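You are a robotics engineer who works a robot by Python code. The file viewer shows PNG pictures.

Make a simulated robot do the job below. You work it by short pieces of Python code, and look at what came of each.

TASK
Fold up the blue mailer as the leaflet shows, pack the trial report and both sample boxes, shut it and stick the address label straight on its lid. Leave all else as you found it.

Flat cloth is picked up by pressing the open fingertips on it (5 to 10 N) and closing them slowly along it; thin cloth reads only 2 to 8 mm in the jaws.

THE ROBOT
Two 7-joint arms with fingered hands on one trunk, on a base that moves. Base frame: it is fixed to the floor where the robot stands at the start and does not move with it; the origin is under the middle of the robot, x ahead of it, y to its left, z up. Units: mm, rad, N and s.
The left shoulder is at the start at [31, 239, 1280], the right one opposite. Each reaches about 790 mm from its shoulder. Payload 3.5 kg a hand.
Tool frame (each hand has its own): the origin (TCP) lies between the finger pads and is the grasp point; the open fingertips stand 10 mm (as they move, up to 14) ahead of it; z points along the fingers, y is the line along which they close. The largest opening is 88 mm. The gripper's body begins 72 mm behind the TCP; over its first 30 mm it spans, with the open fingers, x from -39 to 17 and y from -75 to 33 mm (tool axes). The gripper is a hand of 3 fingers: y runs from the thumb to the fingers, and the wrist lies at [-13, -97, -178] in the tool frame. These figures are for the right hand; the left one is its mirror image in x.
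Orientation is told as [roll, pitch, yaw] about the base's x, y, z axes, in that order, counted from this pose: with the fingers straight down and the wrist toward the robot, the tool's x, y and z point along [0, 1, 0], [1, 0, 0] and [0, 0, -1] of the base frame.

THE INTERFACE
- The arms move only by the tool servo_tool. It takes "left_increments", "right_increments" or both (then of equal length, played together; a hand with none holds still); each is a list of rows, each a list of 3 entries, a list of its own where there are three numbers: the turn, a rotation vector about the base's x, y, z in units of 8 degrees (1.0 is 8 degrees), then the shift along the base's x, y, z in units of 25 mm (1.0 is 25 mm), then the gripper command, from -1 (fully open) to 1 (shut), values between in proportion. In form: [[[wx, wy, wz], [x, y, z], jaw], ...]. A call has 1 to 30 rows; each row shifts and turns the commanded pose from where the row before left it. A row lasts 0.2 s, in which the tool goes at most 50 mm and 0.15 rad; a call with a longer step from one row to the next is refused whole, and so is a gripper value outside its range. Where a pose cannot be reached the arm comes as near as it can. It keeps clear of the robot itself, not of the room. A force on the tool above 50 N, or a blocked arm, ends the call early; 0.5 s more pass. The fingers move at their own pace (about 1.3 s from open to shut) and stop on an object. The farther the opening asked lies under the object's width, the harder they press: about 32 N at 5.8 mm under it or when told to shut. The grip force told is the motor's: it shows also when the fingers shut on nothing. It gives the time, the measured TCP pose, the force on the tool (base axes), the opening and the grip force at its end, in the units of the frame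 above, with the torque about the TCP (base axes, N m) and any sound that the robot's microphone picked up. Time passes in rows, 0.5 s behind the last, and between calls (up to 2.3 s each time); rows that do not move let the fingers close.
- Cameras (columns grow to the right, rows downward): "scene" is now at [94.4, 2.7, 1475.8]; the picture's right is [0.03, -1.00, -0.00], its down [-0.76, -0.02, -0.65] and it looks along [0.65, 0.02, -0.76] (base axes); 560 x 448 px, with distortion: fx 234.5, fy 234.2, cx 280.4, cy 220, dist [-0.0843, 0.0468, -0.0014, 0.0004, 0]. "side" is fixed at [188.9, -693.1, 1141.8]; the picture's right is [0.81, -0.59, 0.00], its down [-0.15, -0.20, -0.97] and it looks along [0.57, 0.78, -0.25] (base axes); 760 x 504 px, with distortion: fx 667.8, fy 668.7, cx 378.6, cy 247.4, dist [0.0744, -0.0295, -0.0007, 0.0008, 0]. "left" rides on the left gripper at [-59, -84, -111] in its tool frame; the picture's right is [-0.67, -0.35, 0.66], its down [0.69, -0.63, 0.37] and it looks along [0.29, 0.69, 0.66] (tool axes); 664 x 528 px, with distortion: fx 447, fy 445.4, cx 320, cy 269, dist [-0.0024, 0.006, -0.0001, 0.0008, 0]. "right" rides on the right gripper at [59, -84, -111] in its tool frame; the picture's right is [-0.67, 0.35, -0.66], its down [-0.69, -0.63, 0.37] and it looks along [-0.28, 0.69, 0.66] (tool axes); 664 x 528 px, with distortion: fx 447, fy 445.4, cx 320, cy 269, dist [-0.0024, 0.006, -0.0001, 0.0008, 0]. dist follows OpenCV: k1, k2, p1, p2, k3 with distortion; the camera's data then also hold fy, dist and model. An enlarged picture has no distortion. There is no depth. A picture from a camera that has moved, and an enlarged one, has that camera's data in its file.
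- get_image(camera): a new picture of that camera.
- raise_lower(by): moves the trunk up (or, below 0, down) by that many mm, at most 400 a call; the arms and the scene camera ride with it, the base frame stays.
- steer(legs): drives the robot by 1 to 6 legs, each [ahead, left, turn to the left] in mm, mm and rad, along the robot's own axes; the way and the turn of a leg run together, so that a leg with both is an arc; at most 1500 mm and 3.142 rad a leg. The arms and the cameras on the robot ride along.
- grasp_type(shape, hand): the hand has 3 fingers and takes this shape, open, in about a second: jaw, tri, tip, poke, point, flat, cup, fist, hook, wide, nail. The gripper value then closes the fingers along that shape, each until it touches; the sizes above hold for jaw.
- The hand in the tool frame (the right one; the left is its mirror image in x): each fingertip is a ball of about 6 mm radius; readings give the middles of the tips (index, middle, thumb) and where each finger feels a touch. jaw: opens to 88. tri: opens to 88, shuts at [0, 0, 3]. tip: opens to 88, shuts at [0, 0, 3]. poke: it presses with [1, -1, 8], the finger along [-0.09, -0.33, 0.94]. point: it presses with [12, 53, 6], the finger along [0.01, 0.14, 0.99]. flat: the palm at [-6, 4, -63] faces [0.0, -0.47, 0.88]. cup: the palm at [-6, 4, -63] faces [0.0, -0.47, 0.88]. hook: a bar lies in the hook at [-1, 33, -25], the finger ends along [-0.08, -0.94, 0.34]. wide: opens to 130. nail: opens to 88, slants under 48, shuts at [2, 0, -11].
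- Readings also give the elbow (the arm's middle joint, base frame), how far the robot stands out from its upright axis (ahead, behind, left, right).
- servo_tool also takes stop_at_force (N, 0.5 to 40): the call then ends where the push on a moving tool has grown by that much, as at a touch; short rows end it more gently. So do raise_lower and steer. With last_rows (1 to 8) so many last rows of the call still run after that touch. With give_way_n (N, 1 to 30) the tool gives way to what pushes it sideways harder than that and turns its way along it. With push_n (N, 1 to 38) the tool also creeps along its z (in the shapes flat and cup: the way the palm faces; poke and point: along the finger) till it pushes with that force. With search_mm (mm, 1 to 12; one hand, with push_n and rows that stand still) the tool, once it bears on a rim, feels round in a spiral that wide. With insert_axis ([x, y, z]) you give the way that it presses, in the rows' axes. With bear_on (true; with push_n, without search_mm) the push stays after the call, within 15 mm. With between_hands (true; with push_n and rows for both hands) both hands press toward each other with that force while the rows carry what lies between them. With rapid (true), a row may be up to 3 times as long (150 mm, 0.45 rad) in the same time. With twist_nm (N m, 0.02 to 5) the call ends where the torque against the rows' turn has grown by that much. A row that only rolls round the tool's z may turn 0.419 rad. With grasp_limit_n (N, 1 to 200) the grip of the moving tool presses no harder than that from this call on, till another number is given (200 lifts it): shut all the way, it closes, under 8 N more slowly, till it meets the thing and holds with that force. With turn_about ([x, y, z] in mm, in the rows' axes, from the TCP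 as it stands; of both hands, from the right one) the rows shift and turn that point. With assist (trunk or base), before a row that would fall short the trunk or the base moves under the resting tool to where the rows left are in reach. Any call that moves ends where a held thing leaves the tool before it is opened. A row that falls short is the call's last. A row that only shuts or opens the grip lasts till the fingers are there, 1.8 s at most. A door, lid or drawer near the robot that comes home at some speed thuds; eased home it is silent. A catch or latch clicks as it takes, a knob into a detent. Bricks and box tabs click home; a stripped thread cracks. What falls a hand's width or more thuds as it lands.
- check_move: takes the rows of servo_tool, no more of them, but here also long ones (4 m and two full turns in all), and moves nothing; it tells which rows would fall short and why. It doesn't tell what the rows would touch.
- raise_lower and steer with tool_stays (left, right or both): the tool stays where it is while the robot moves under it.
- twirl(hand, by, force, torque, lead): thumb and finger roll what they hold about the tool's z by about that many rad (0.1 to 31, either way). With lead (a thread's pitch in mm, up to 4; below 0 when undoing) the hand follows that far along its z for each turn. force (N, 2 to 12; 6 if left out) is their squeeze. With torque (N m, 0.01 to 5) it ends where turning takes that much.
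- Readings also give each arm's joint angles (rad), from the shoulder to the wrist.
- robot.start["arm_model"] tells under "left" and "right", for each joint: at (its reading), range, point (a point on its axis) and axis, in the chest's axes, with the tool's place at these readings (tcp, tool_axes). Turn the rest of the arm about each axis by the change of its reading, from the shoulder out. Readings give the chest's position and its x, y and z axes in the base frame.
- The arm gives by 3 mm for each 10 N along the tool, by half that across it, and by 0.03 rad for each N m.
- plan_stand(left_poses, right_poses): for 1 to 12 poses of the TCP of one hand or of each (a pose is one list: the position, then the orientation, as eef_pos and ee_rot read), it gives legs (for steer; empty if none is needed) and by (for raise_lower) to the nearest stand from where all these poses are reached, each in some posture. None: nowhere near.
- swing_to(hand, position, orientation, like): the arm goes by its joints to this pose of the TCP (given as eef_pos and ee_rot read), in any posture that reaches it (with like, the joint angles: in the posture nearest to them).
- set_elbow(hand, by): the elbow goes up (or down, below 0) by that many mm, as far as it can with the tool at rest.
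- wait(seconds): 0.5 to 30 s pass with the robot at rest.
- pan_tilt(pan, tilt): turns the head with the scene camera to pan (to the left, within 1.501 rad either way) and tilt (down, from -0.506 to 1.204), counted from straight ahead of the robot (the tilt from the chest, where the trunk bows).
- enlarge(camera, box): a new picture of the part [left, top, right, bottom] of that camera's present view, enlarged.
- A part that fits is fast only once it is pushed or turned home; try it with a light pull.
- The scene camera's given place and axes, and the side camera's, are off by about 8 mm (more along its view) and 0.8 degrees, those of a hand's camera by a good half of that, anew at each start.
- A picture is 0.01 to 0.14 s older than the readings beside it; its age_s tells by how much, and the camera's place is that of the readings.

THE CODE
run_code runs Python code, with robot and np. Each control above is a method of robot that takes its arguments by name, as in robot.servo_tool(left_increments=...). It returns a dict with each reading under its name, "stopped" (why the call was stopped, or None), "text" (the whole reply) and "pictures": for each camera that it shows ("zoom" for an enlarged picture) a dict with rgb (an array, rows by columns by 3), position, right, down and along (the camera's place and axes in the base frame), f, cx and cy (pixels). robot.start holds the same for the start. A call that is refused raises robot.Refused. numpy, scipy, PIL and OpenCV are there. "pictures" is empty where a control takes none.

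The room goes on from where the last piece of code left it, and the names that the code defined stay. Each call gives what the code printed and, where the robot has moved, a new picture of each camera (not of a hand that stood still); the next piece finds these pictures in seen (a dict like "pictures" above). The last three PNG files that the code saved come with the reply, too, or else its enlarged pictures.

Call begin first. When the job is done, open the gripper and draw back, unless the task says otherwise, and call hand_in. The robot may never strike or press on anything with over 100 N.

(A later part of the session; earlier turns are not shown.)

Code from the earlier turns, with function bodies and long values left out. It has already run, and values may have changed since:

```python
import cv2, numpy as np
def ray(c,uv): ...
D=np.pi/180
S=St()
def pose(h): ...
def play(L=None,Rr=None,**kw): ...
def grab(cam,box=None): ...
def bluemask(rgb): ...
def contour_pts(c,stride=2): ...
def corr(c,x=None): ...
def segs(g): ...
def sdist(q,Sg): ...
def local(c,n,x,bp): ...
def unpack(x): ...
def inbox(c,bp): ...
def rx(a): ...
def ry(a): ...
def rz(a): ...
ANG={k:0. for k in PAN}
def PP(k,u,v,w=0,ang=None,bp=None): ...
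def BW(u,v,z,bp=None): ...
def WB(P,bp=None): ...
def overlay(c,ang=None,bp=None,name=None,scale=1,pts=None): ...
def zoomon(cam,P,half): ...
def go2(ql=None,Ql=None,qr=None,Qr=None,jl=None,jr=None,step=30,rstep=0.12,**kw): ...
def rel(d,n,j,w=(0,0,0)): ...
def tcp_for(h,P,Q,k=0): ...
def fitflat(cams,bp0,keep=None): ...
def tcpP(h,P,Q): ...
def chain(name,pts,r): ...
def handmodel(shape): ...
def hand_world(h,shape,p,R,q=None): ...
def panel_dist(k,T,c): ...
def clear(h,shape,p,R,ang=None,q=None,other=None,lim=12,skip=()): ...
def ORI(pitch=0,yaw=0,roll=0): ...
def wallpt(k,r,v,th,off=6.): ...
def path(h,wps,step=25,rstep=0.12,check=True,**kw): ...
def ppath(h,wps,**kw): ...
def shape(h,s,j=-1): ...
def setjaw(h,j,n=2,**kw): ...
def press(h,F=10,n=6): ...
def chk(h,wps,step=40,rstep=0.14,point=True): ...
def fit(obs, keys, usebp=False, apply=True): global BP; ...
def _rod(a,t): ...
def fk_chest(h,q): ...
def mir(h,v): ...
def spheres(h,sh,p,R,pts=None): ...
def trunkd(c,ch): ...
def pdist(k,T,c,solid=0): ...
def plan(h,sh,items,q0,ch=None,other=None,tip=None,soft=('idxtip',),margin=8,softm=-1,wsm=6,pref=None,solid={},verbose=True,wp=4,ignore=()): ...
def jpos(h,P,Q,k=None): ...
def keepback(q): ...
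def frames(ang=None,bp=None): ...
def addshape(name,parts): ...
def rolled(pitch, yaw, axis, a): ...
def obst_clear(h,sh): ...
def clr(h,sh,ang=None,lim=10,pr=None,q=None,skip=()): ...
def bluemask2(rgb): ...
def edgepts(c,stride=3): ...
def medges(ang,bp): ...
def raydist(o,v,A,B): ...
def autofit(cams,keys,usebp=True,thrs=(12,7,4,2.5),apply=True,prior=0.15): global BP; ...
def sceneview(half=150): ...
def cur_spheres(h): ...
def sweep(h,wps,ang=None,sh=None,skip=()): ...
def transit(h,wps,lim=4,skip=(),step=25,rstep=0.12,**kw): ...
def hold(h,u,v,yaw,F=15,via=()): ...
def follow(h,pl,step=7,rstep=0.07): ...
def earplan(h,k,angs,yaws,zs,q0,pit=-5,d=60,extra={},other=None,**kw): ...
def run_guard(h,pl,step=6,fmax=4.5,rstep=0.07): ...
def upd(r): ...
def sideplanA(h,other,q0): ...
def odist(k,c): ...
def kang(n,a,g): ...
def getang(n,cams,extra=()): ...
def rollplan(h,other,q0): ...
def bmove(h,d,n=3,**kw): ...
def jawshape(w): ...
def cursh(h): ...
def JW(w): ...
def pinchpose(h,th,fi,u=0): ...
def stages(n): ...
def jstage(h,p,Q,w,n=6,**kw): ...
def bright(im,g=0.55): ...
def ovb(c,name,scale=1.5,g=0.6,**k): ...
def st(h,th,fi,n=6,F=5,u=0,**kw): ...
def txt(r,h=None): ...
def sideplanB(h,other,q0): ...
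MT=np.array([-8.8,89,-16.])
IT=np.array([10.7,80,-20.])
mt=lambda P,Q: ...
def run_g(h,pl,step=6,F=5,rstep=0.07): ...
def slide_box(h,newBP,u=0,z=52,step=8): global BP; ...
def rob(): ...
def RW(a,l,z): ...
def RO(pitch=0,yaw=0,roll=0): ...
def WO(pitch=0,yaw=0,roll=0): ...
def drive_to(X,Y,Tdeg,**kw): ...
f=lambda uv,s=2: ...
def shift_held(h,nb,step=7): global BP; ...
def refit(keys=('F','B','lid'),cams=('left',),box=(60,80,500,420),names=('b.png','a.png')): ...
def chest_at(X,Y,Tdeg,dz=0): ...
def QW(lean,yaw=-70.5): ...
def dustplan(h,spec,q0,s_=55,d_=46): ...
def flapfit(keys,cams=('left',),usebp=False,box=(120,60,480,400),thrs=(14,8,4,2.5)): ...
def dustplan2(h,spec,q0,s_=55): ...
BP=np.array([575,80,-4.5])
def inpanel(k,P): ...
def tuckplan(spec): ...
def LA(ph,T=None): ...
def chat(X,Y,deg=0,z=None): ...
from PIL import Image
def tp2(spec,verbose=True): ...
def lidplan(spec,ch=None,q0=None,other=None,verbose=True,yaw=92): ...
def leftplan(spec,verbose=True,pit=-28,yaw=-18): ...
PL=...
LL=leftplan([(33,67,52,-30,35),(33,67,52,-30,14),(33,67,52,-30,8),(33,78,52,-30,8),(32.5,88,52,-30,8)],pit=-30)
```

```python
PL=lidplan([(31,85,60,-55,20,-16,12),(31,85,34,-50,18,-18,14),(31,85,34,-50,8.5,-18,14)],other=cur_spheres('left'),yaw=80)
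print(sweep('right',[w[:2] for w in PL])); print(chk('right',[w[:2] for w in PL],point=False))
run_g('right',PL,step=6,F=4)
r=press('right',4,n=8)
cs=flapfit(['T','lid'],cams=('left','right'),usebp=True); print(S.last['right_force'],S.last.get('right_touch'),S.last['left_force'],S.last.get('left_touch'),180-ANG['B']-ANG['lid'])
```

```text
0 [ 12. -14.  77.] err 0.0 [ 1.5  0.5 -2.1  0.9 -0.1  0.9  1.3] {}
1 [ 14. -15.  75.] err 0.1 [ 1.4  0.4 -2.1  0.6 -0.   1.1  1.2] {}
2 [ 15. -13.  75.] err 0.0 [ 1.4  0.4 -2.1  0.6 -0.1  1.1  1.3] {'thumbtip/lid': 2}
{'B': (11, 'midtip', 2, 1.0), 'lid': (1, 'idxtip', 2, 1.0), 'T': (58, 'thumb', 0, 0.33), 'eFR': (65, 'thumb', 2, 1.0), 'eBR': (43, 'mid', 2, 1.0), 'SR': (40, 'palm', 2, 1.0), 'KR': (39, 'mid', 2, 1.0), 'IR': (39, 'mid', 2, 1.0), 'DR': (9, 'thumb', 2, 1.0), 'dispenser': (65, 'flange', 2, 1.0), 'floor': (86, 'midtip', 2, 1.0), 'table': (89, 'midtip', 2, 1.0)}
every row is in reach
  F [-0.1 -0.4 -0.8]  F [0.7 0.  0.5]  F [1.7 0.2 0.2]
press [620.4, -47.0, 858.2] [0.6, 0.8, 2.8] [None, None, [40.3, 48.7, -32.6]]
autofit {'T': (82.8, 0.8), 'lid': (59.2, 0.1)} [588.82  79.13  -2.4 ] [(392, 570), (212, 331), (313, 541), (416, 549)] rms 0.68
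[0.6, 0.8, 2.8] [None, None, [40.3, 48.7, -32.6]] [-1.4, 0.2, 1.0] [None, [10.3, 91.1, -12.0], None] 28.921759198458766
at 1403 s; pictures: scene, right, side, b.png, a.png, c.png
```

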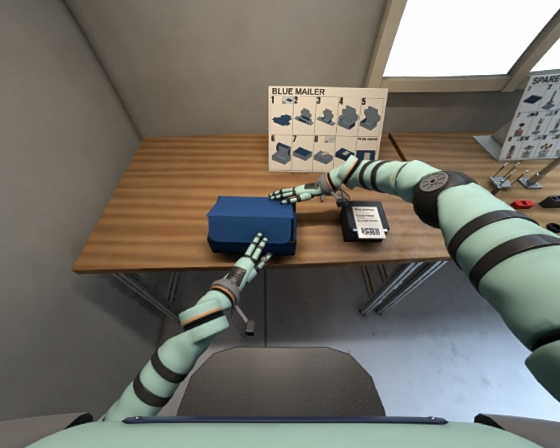

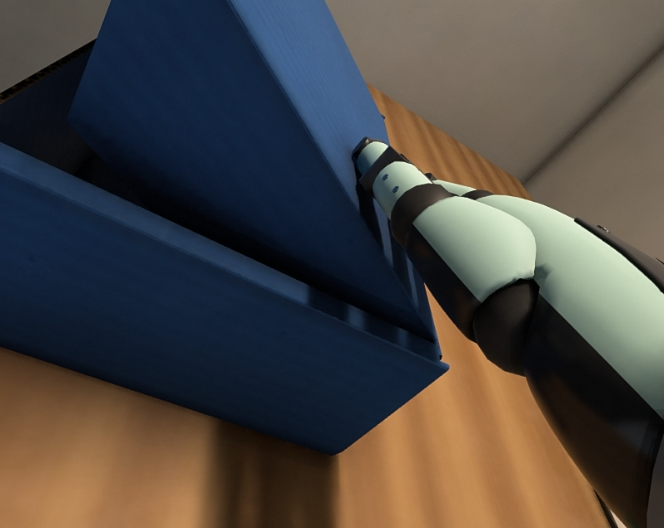

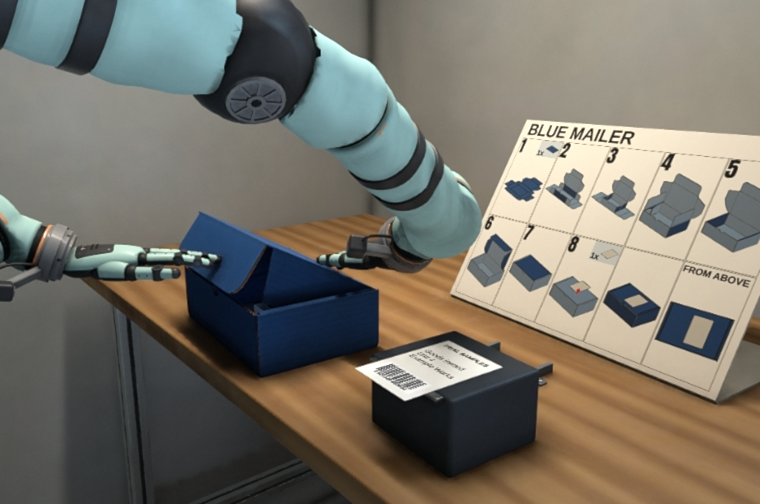

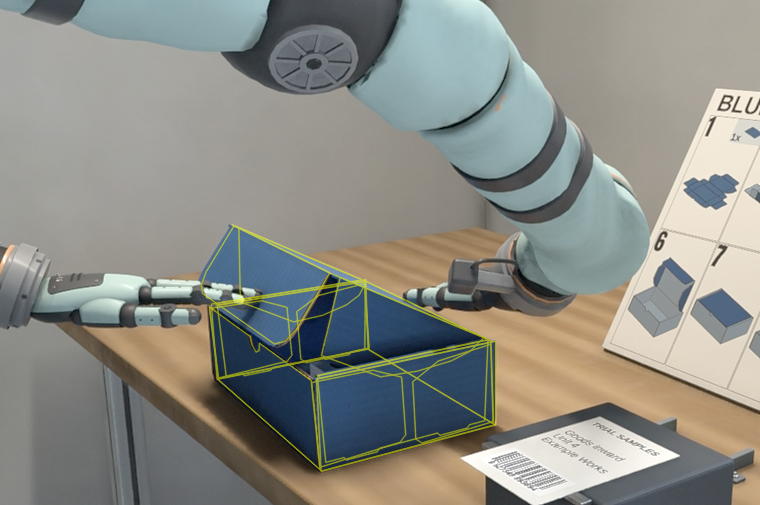

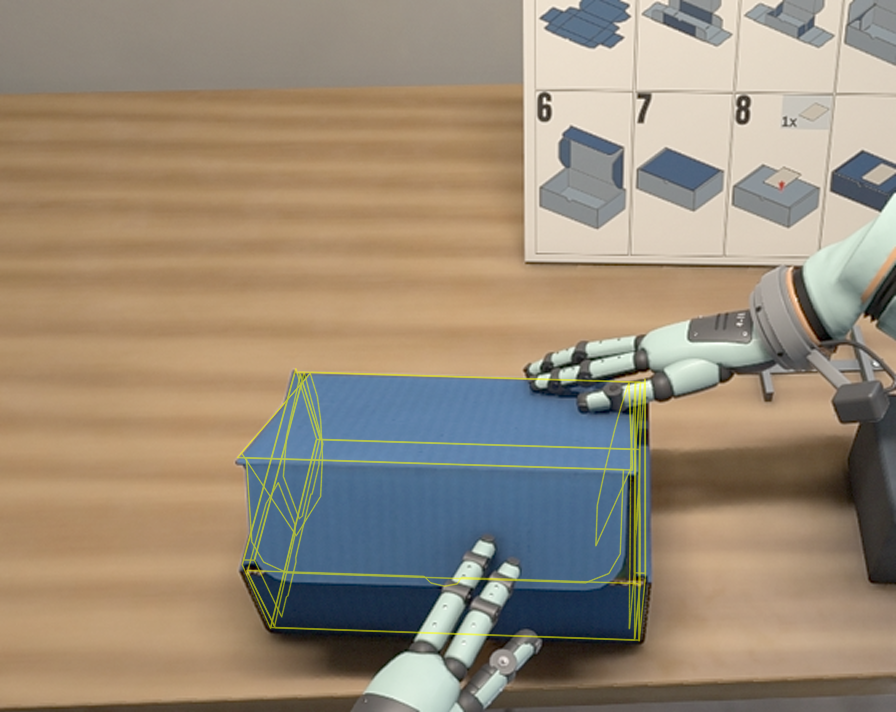

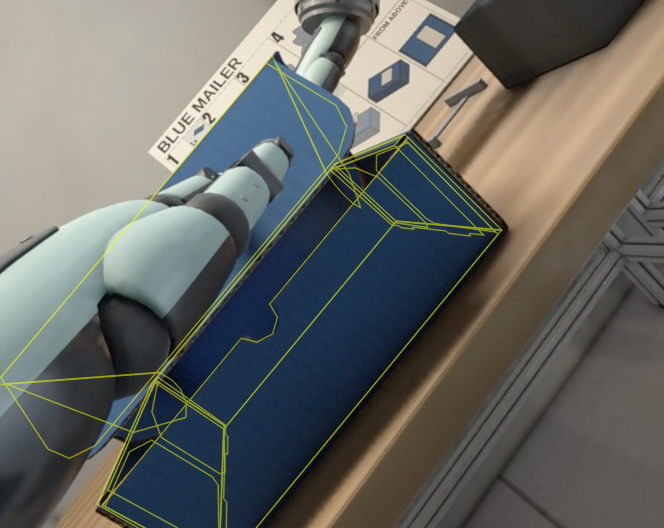

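```python
p,R=pose('right'); tipw=p+R@IT; Q=_rod(rz(BP[2])@np.array([0,1.,0]),10*D)@R
path('right',[(tipw+[0,0,2]-Q@IT,Q)],step=4,rstep=0.05)
ANG.update(LA(29,80))
cs=flapfit(['T','lid','B'],cams=('left','right'),usebp=True); print(S.last['right_force'],S.last.get('right_touch'),S.last['left_force'],S.last.get('left_touch'),180-ANG['B']-ANG['lid'])
p,R=pose('right'); print([np.round(inpanel('lid',p+R@np.array(t)),1) for t in S.last['right_fingertips']])
p,R=pose('left'); print([np.round(inpanel('T',p+R@np.array(t)),1) for t in S.last['left_fingertips']])
```

```text
autofit {'T': (81.2, 0.5), 'lid': (56.7, 0.3), 'B': (94.5, 0.2)} [590.81  78.91  -2.31] [(400, 568), (234, 342), (264, 472), (459, 552)] rms 0.77
[0.4, 0.3, 1.1] None [-0.4, -0.3, 2.2] [None, [9.9, 92.3, -13.9], None] 28.803870102750196
[array([185.6, -50.6,  -7.2]), array([166.2, -45.6,  -6.6]), array([218.7, -83.4, -11.7])]
[array([363.9, -44.9, -19. ]), array([352.7, -29.2,  -8.6]), array([390.1, -55.9, -53.3])]
at 1404 s; pictures: scene, right, side, b.png, a.png, c.png
```

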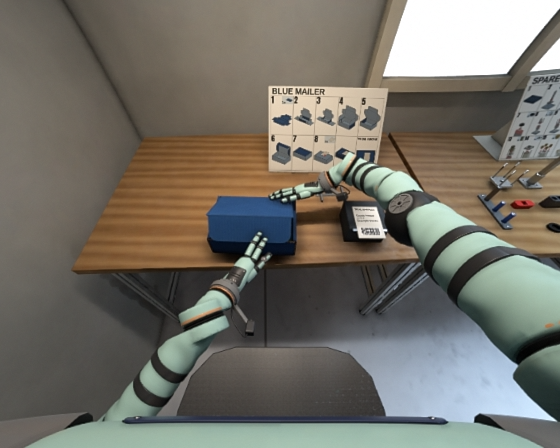

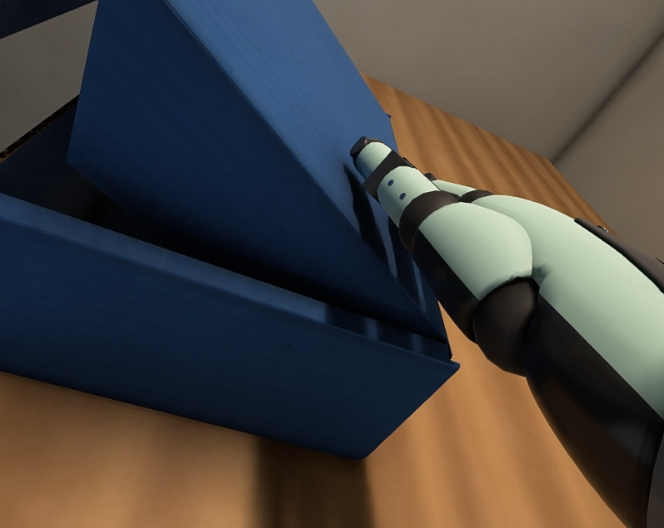

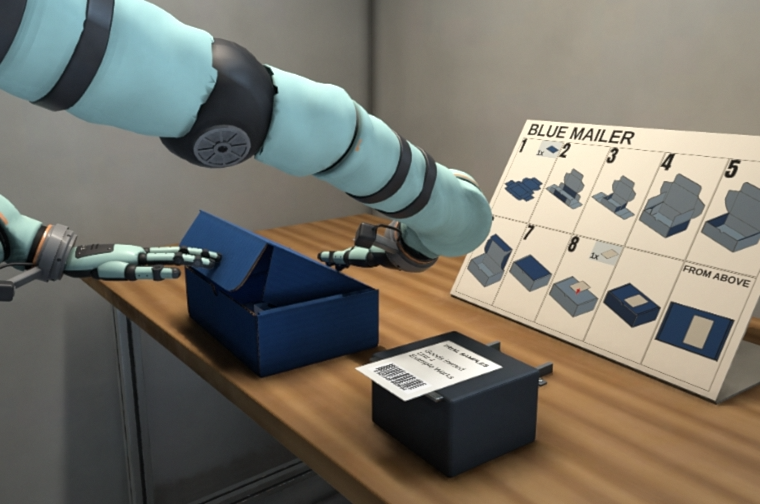

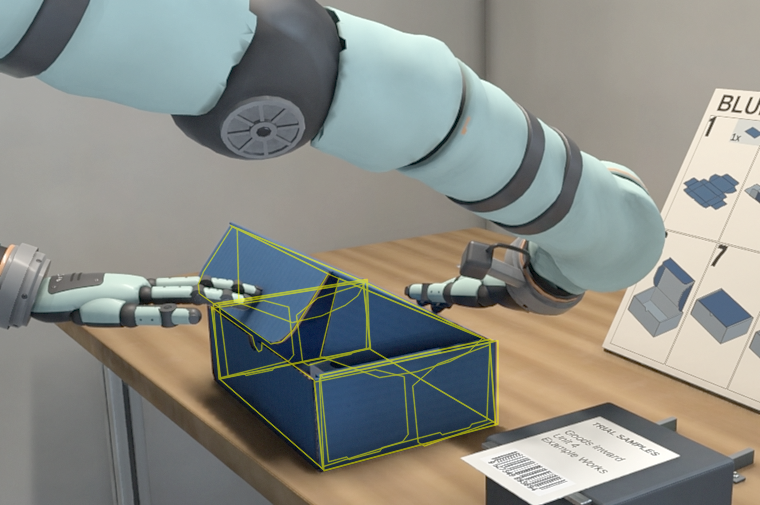

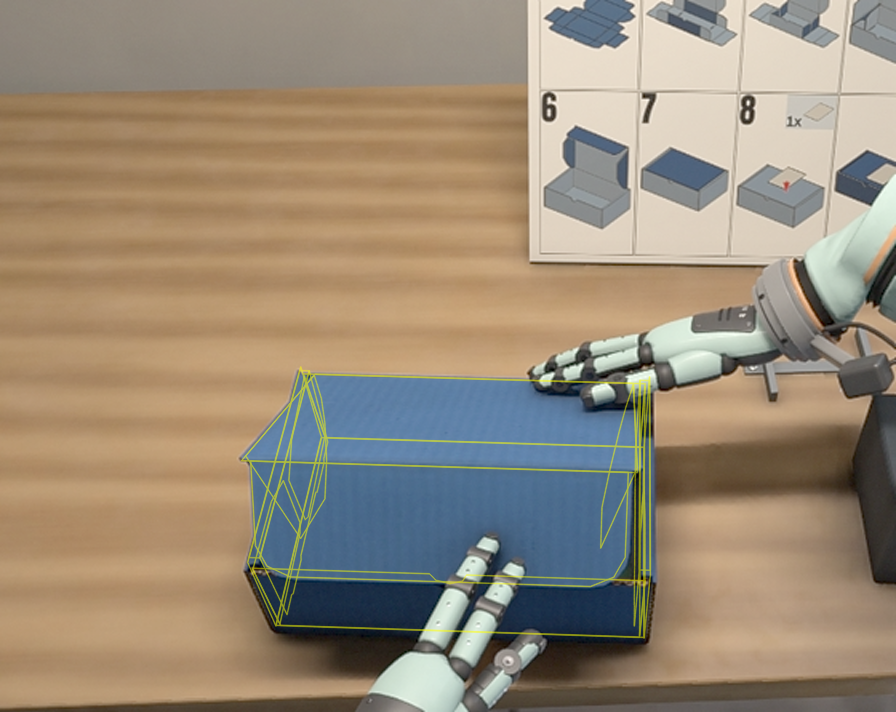

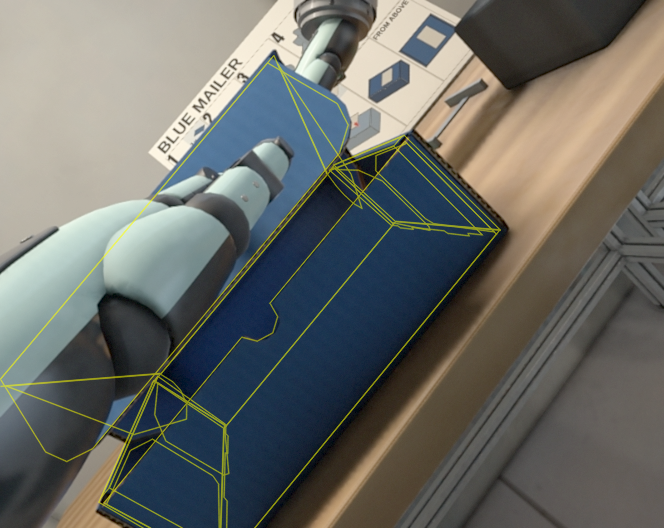

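```python
print(S.last['right_elbow'],S.last['right_joint angles'])
print(sweep('right',[pose('right')]))
BP[:]=[588,78.7,-2.55]; ANG['B']=92; ANG.update(LA(29,81))
def lpush(du,dz,F=6):
    n=int(np.ceil(np.hypot(du,dz)/2.5)); r=bmove('left',(du,0,dz),n=n,stop_at_force=F); print('L',r['left_force'],r.get('left_touch'),'R',r['right_force'],r.get('right_touch'))
lpush(12,-5)
ANG.update(LA(29,95))
def state(keys=('T','lid','B'),usebp=True):
    global cs
    cs=flapfit(list(keys),cams=('left','right'),usebp=usebp); print('phi',round(180-ANG['B']-ANG['lid'],1),'tip',np.round(WB(PP('T',378,-50,-1.5)),1),'Ftop',np.round(WB(PP('F',-153.5,-50,1.5)),1))
    p,R=pose('left'); print('left tip',np.round(inpanel('T',p+R@np.array(S.last['left_fingertips'][1]))-[311,0,0],1),np.round(WB(p+R@np.array(S.last['left_fingertips'][1])),1))
state()
```

```text
[390.5, -215.6, 1117.5] [1.346, 0.23, -2.121, 0.255, -0.208, 1.414, 1.325]
{'floor': (79, 'midtip', 0, 1.0), 'B': (5, 'midtip', 0, 1.0), 'lid': (-1, 'idxtip', 0, 1.0), 'T': (83, 'thenar', 0, 1.0), 'eFR': (64, 'thumb', 0, 1.0), 'eBR': (37, 'mid', 0, 1.0), 'SR': (34, 'palm', 0, 1.0), 'KR': (32, 'mid', 0, 1.0), 'IR': (32, 'mid', 0, 1.0), 'DR': (12, 'thumb', 0, 1.0), 'dispenser': (59, 'flange', 0, 1.0), 'table': (82, 'midtip', 0, 1.0)}
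L [-2.9, 0.5, 1.5] [None, [12.5, 94.7, -15.6], None] R [-0.8, 0.3, 0.8] [[11.3, 79.9, -16.8], [-9.7, 88.2, -12.0], None]
autofit {'T': (94.9, 0.3), 'lid': (58.0, 0.3), 'B': (93.6, 0.2)} [591.51  78.98  -2.22] [(394, 567), (315, 427), (320, 513), (506, 648)] rms 0.73
phi 28.4 tip [-90.  -50.   89.8] Ftop [-81.9 -50.   75. ]
left tip [ 39.2 -30.8  -6.5] [-83.4 -30.8 117.3]
at 1406 s; pictures: scene, left, side, b.png, a.png, c.png
```

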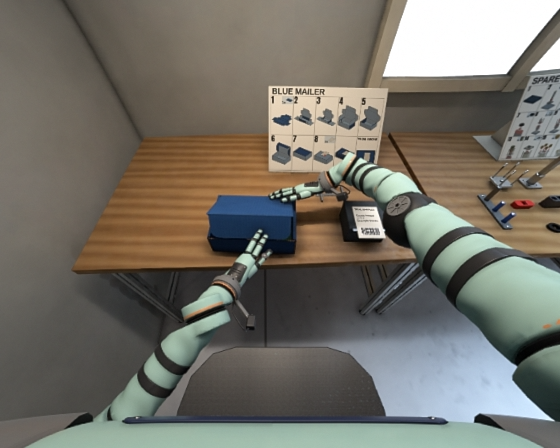

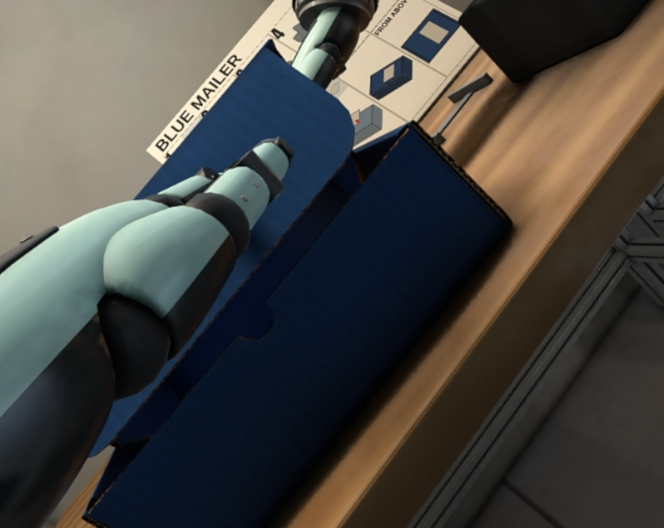

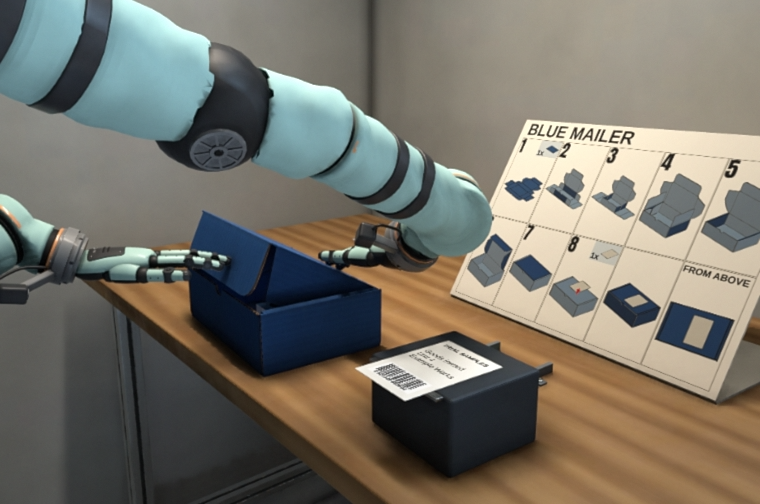

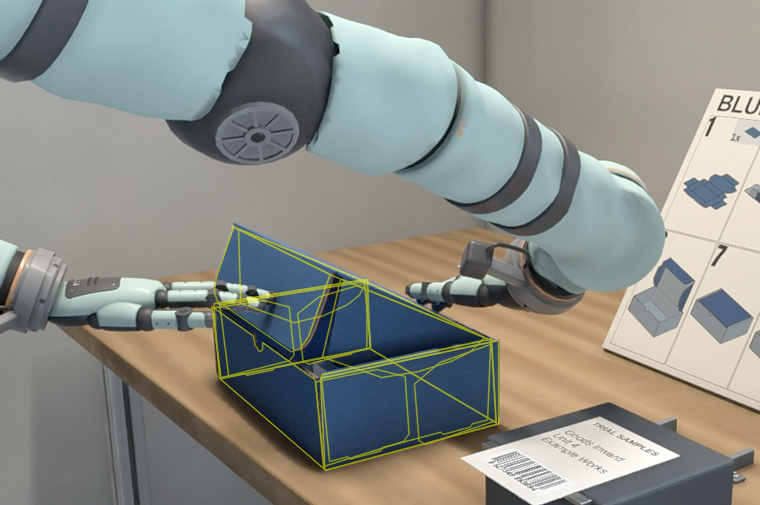

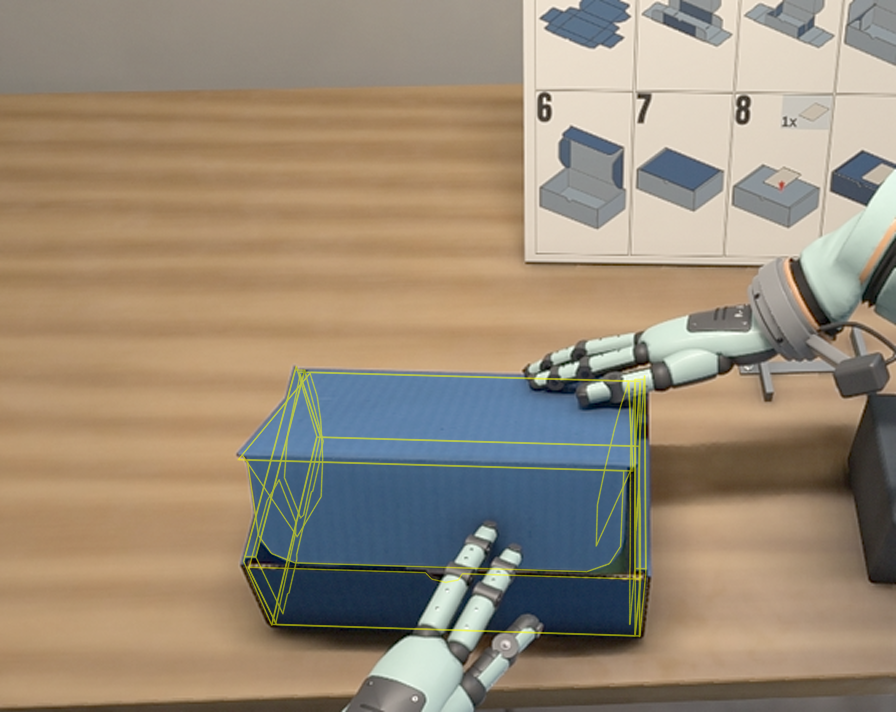

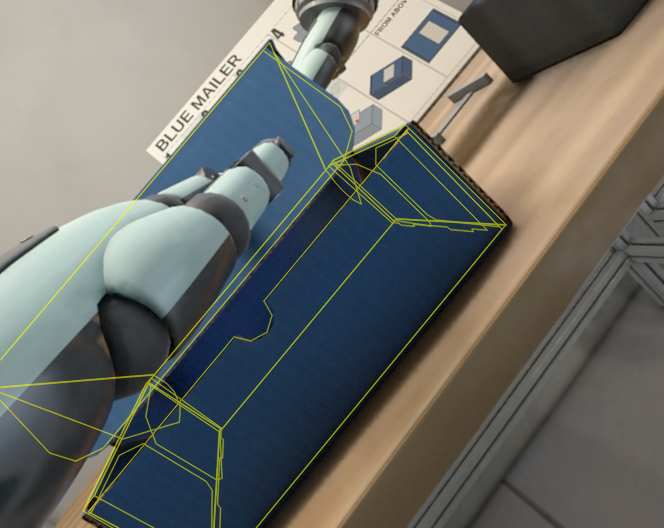

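```python
lpush(8,-3)
ANG['T']=104
state()
c=zoomon('scene',BW(-80,0,80),48); Image.fromarray(bright(c['rgb']) if False else c['rgb']).resize((1120,896)).save('a.png')
```

```text
L [-3.0, 0.2, 1.4] [None, [12.9, 94.9, -14.9], None] R [1.6, 0.6, 3.0] [[9.8, 79.8, -16.6], [-8.9, 87.5, -11.1], None]
autofit {'T': (102.7, 0.4), 'lid': (58.1, 0.3), 'B': (93.6, 0.2)} [593.46  79.28  -2.1 ] [(387, 559), (307, 432), (404, 607), (490, 619)] rms 0.8
phi 28.3 tip [-81.5 -50.   86.2] Ftop [-81.9 -50.   75. ]
left tip [ 38.2 -30.9  -3.8] [-76.  -30.9 114.5]
at 1407 s; pictures: scene, left, side, b.png, c.png, a.png
```

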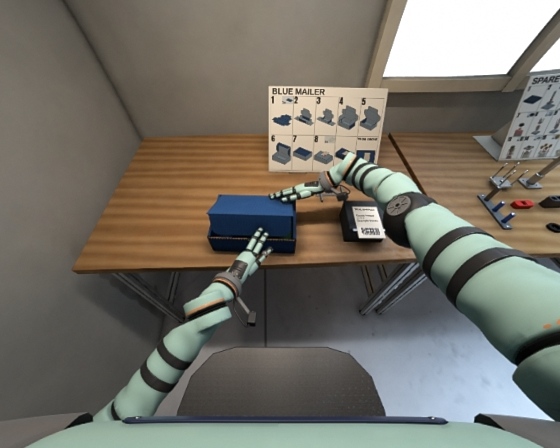

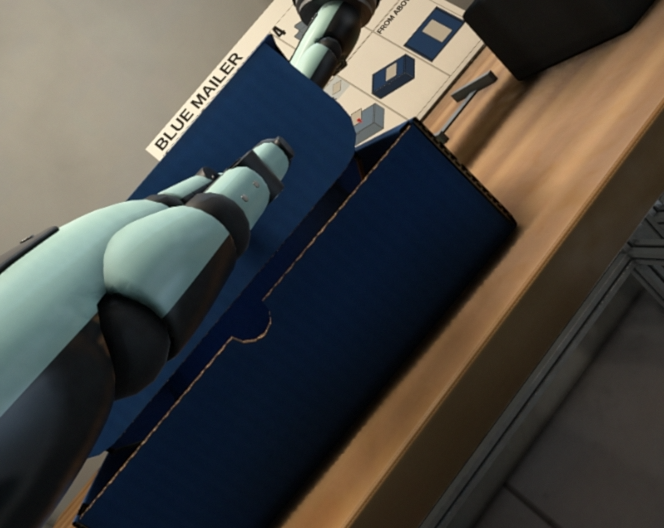

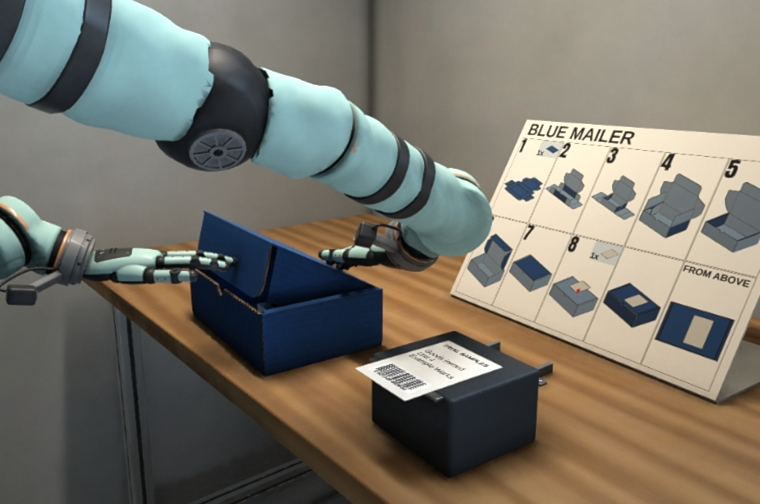

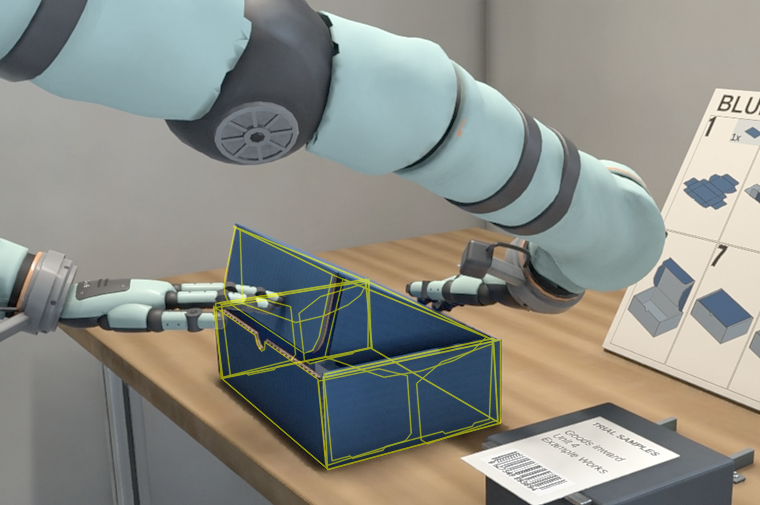

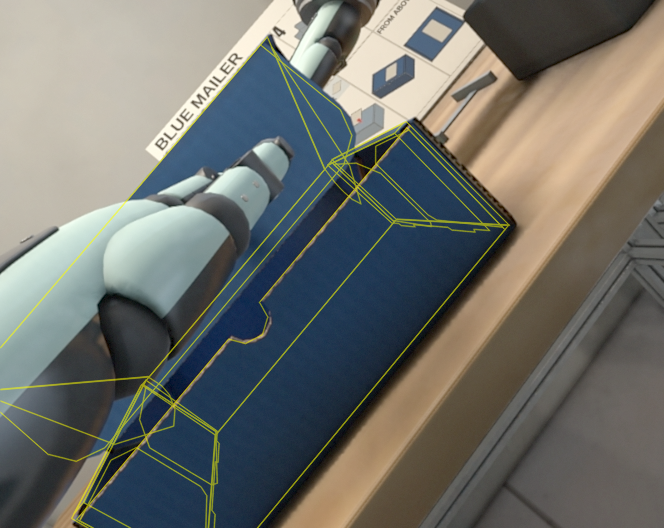

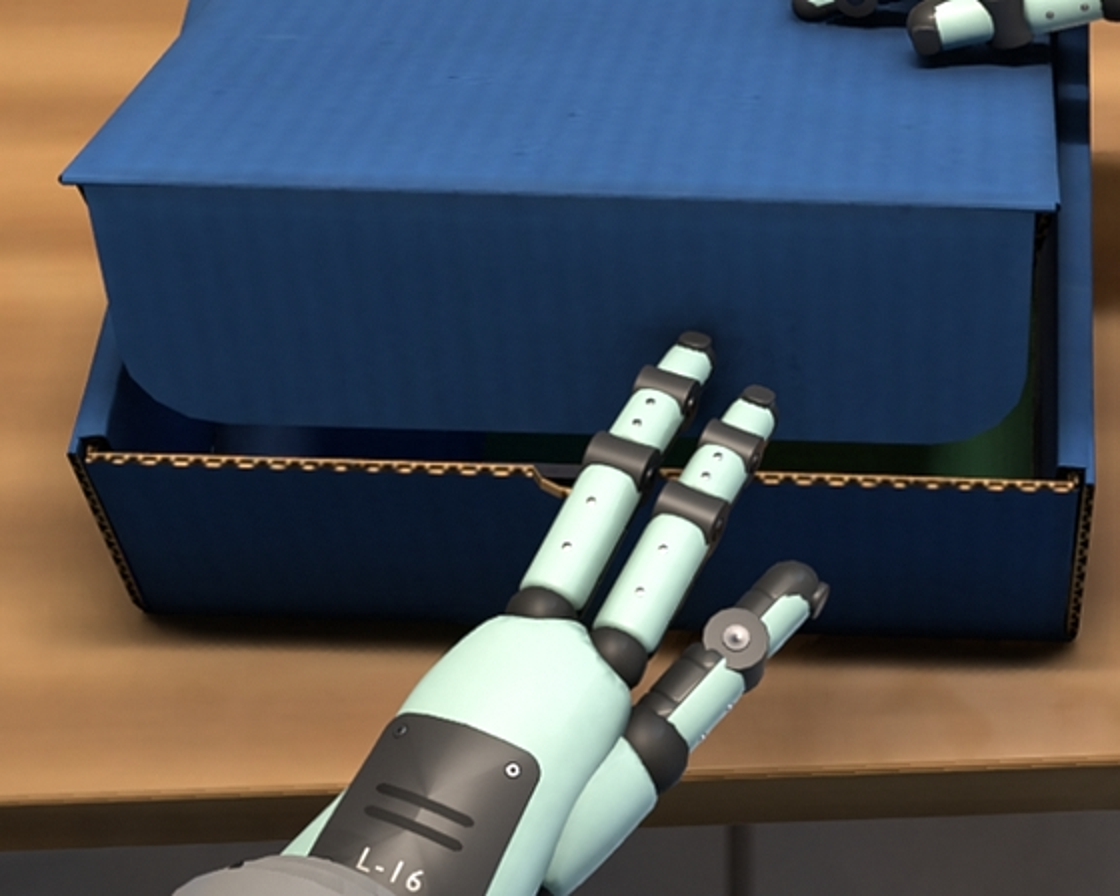

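```python
cl=zoomon('left',BW(-80,-70,82),70); cs_=zoomon('scene',BW(-80,-70,82),20); cd=zoomon('side',BW(-80,-80,82),45)
ovb(cl,'a.png',1.5); ovb(cs_,'b.png',1.5); ovb(cd,'c.png',1.3)
```

```text
at 1407 s; pictures: a.png, b.png, c.png
```

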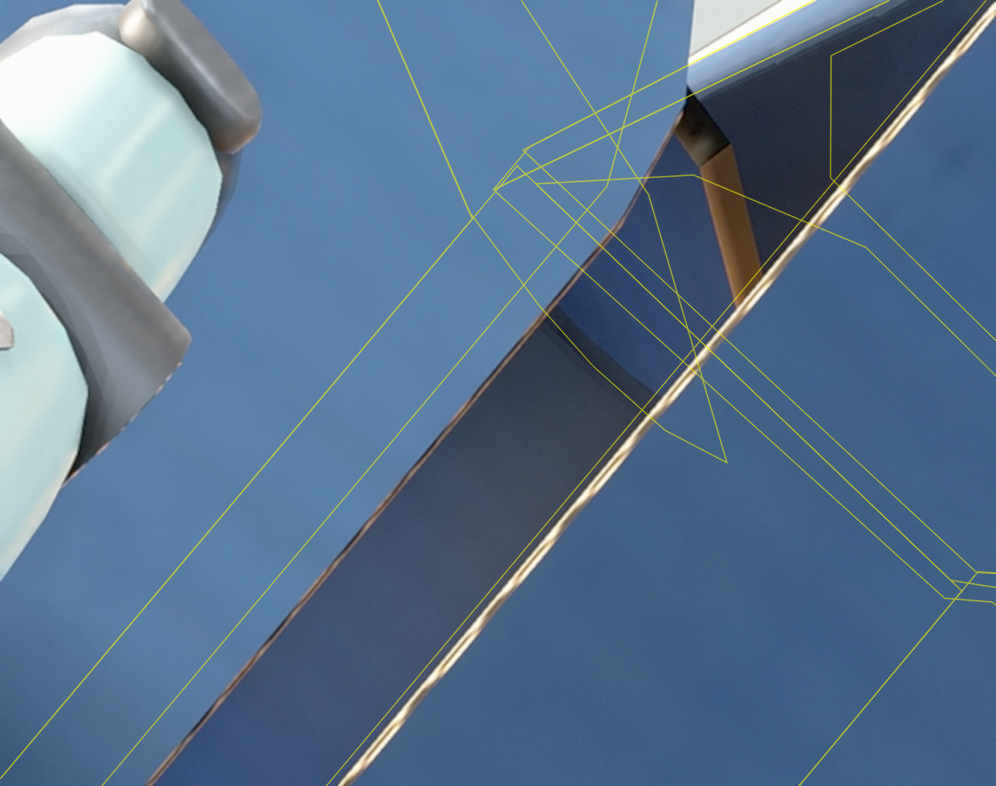

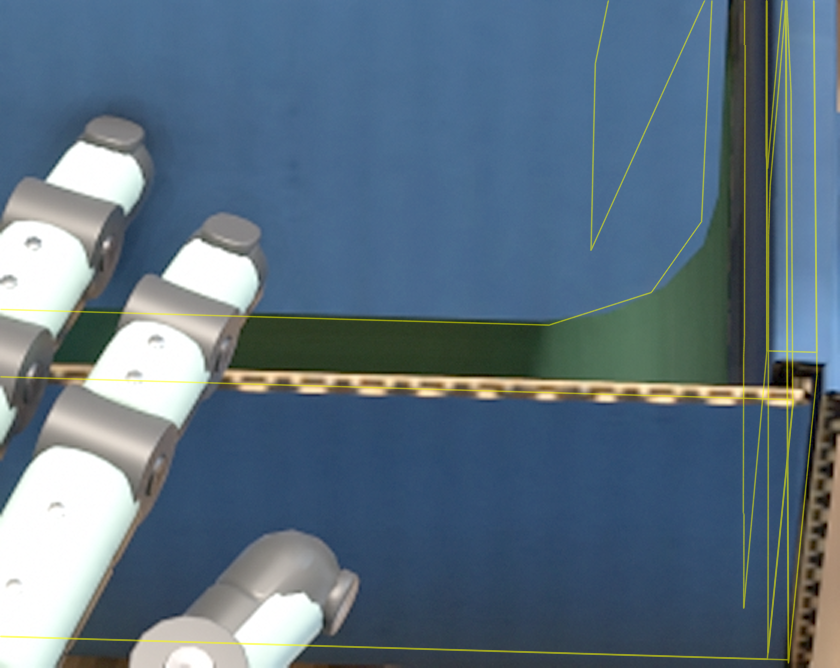

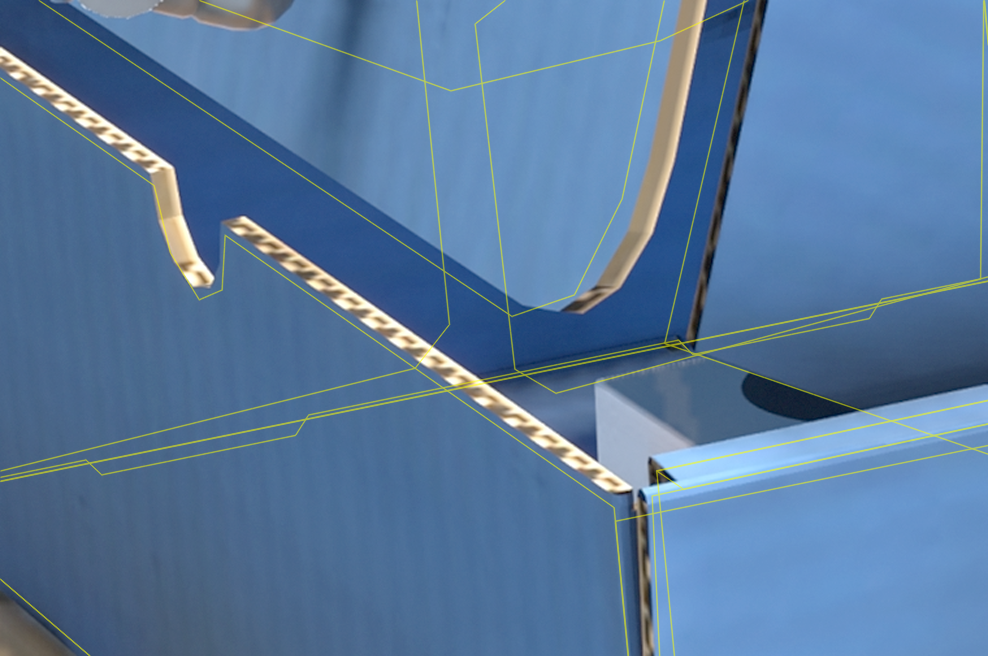

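```python
def uzline(c,uv,sc):
    p,v=ray(corr(c),np.array(uv)/sc); a=WB(p); b=WB(p+v*100); d=(b-a)[[0,2]]; d/=np.linalg.norm(d); n=np.array([-d[1],d[0]]); return n,n@a[[0,2]]
def uz(obs):
    L=[uzline(*o) for o in obs]; A=np.array([l[0] for l in L]); b=np.array([l[1] for l in L]); x=np.linalg.lstsq(A,b,rcond=None)[0]; return np.round(x,1),np.round(A@x-b,1)
print('tuck',uz([(cl,(400,487),1.5),(cs_,(450,322),1.5),(cd,(350,185),1.3)]))
print('wall in',uz([(cl,(560,521),1.5),(cs_,(450,375),1.5),(cd,(400,324),1.3)]))
print('wall out',uz([(cl,(570,530),1.5),(cs_,(450,393),1.5),(cd,(390,338),1.3)]))
```

```text
tuck (array([-77.1,  83.6]), array([ 0.6,  1.3, -1.8]))
wall in (array([-79.7,  74. ]), array([ 0.4,  0.8, -1.1]))
wall out (array([-82.1,  73.6]), array([ 0.4,  0.9, -1.2]))
at 1407 s; pictures: none, as the robot has not moved
```

```python
def both(dl,dr,n,**kw):
    Rz=rz(BP[2]); r=play(rel(Rz@np.array(dl,float),n,S.jaw['left']),rel(Rz@np.array(dr,float),n,S.jaw['right']),**kw)
    print('L',r['left_force'],r.get('left_touch'),'R',r['right_force'],r.get('right_touch')); return r
both((1,0,-15),(0,0,-2.5),7,stop_at_force=5)
ANG.update(LA(23,106))
state(('T','lid','B','F'))
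cd=zoomon('side',BW(-80,-60,82),70); Image.fromarray(bright(cd['rgb'])).save('a.png')
```

```text
L [-3.0, 0.3, 0.8] [None, [12.3, 94.0, -13.7], None] R [0.4, 0.8, 2.6] [[10.0, 79.1, -16.0], [-8.4, 89.5, -13.5], None]
autofit {'T': (112.1, 0.4), 'lid': (62.4, 0.3), 'B': (94.5, 0.2), 'F': (86.3, 0.3)} [596.02  79.49  -2.11] [(380, 539), (310, 442), (213, 427), (437, 564)] rms 0.66
phi 23.1 tip [-72.1 -50.   70.5] Ftop [-83.2 -50.   74.9]
left tip [ 38.9 -31.   -9.3] [-79.4 -31.   98.7]
at 1409 s; pictures: scene, left, side, b.png, c.png, a.png
```

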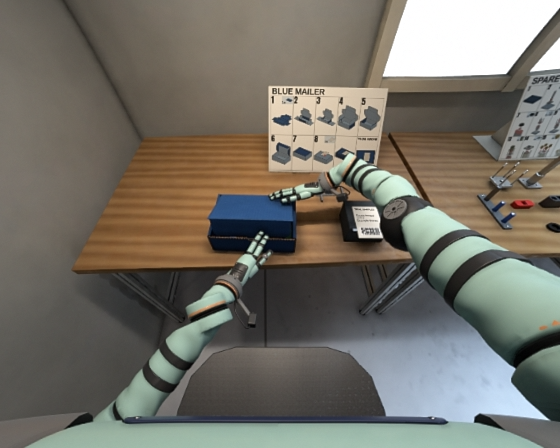

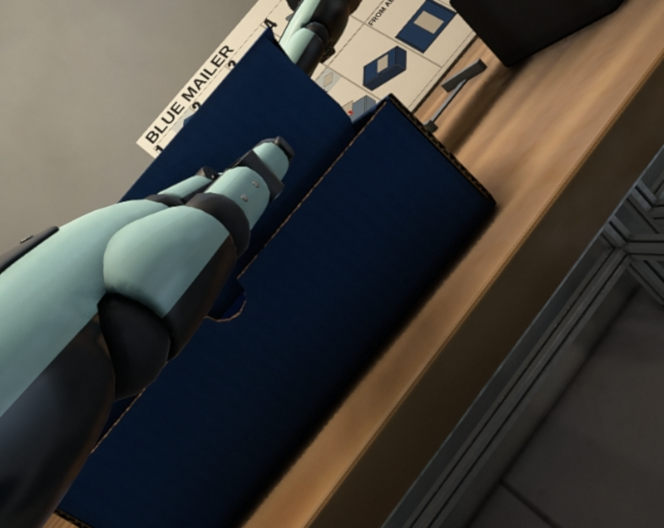

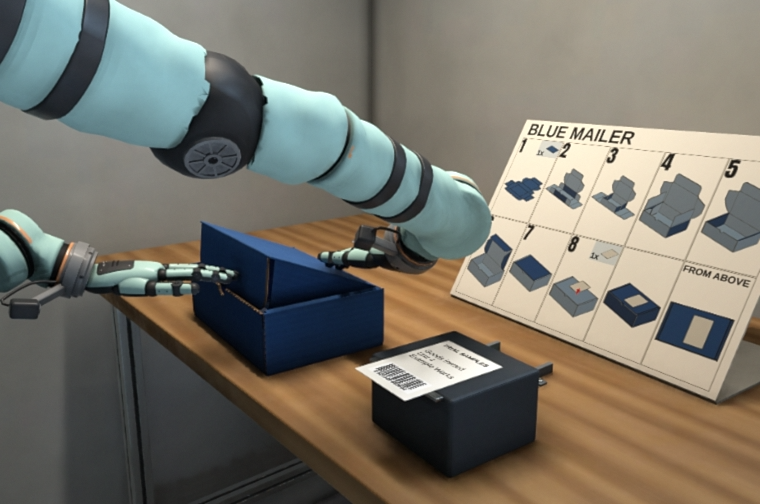

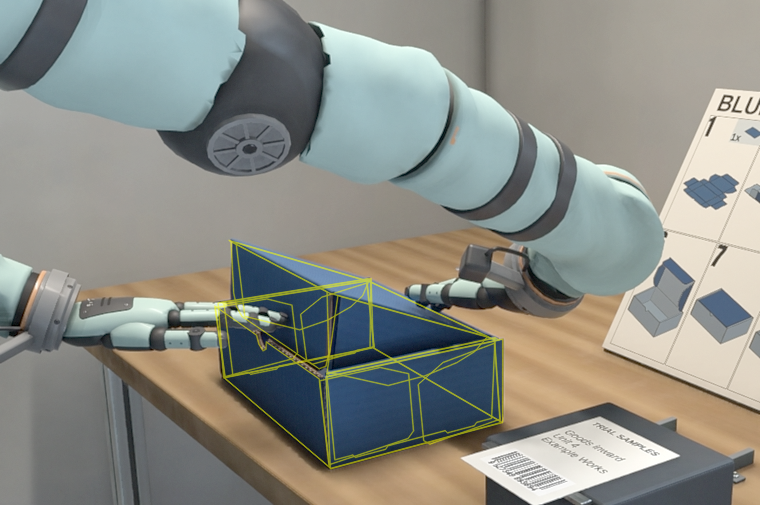

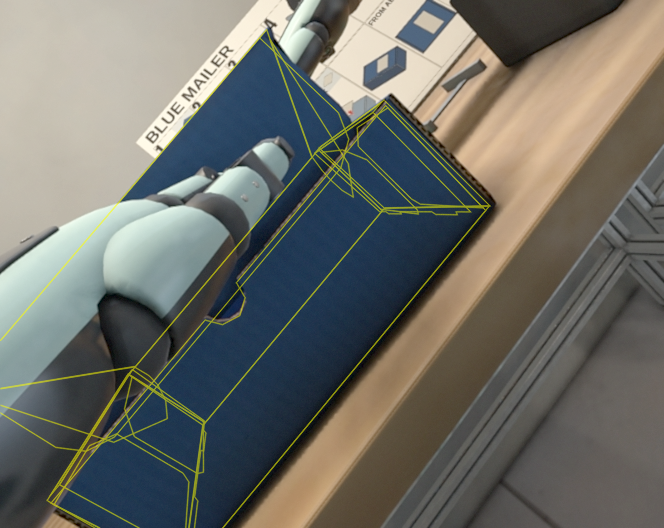

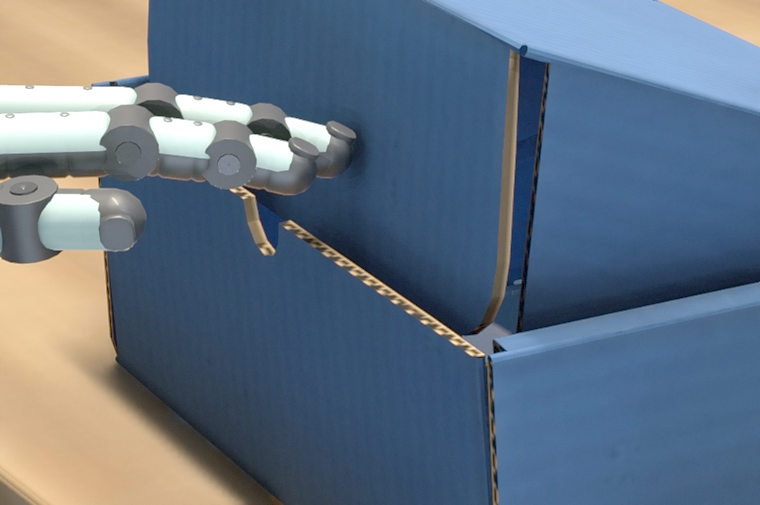

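```python
both((-4,0,-9),(0,0,-2.2),5,stop_at_force=6)
both((-8,0,0),(0,0,-0.8),4)
both((-14,0,3),(0,0,0),3)
ANG.update(LA(20,102))
state(('T','lid','B','F'))
cd=zoomon('side',BW(-80,-60,82),70); Image.fromarray(bright(cd['rgb'])).save('a.png')
```

```text
L [-3.0, -0.6, 0.8] [None, [13.3, 94.7, -14.7], None] R [1.3, 0.4, 2.8] [[9.8, 79.8, -16.2], [-9.4, 89.4, -13.7], None]
L [-0.2, -0.2, 0.8] None R [0.9, 1.0, 2.9] [None, [-10.2, 87.8, -13.1], None]
L [0.4, 0.3, -0.3] None R [1.1, 0.0, 3.4] [[9.6, 77.2, -14.0], [-8.9, 88.5, -11.9], None]
autofit {'T': (101.6, 0.4), 'lid': (62.8, 0.3), 'B': (97.0, 0.3), 'F': (86.7, 0.3)} [599.21  80.    -2.29] [(382, 536), (337, 478), (160, 353), (452, 572)] rms 0.76
phi 20.2 tip [-87.  -50.   63.8] Ftop [-82.8 -50.   75. ]
left tip [ 43.3 -30.7 -25.5] [-107.2  -30.7   90.7]
at 1413 s; pictures: scene, left, side, b.png, c.png, a.png
```

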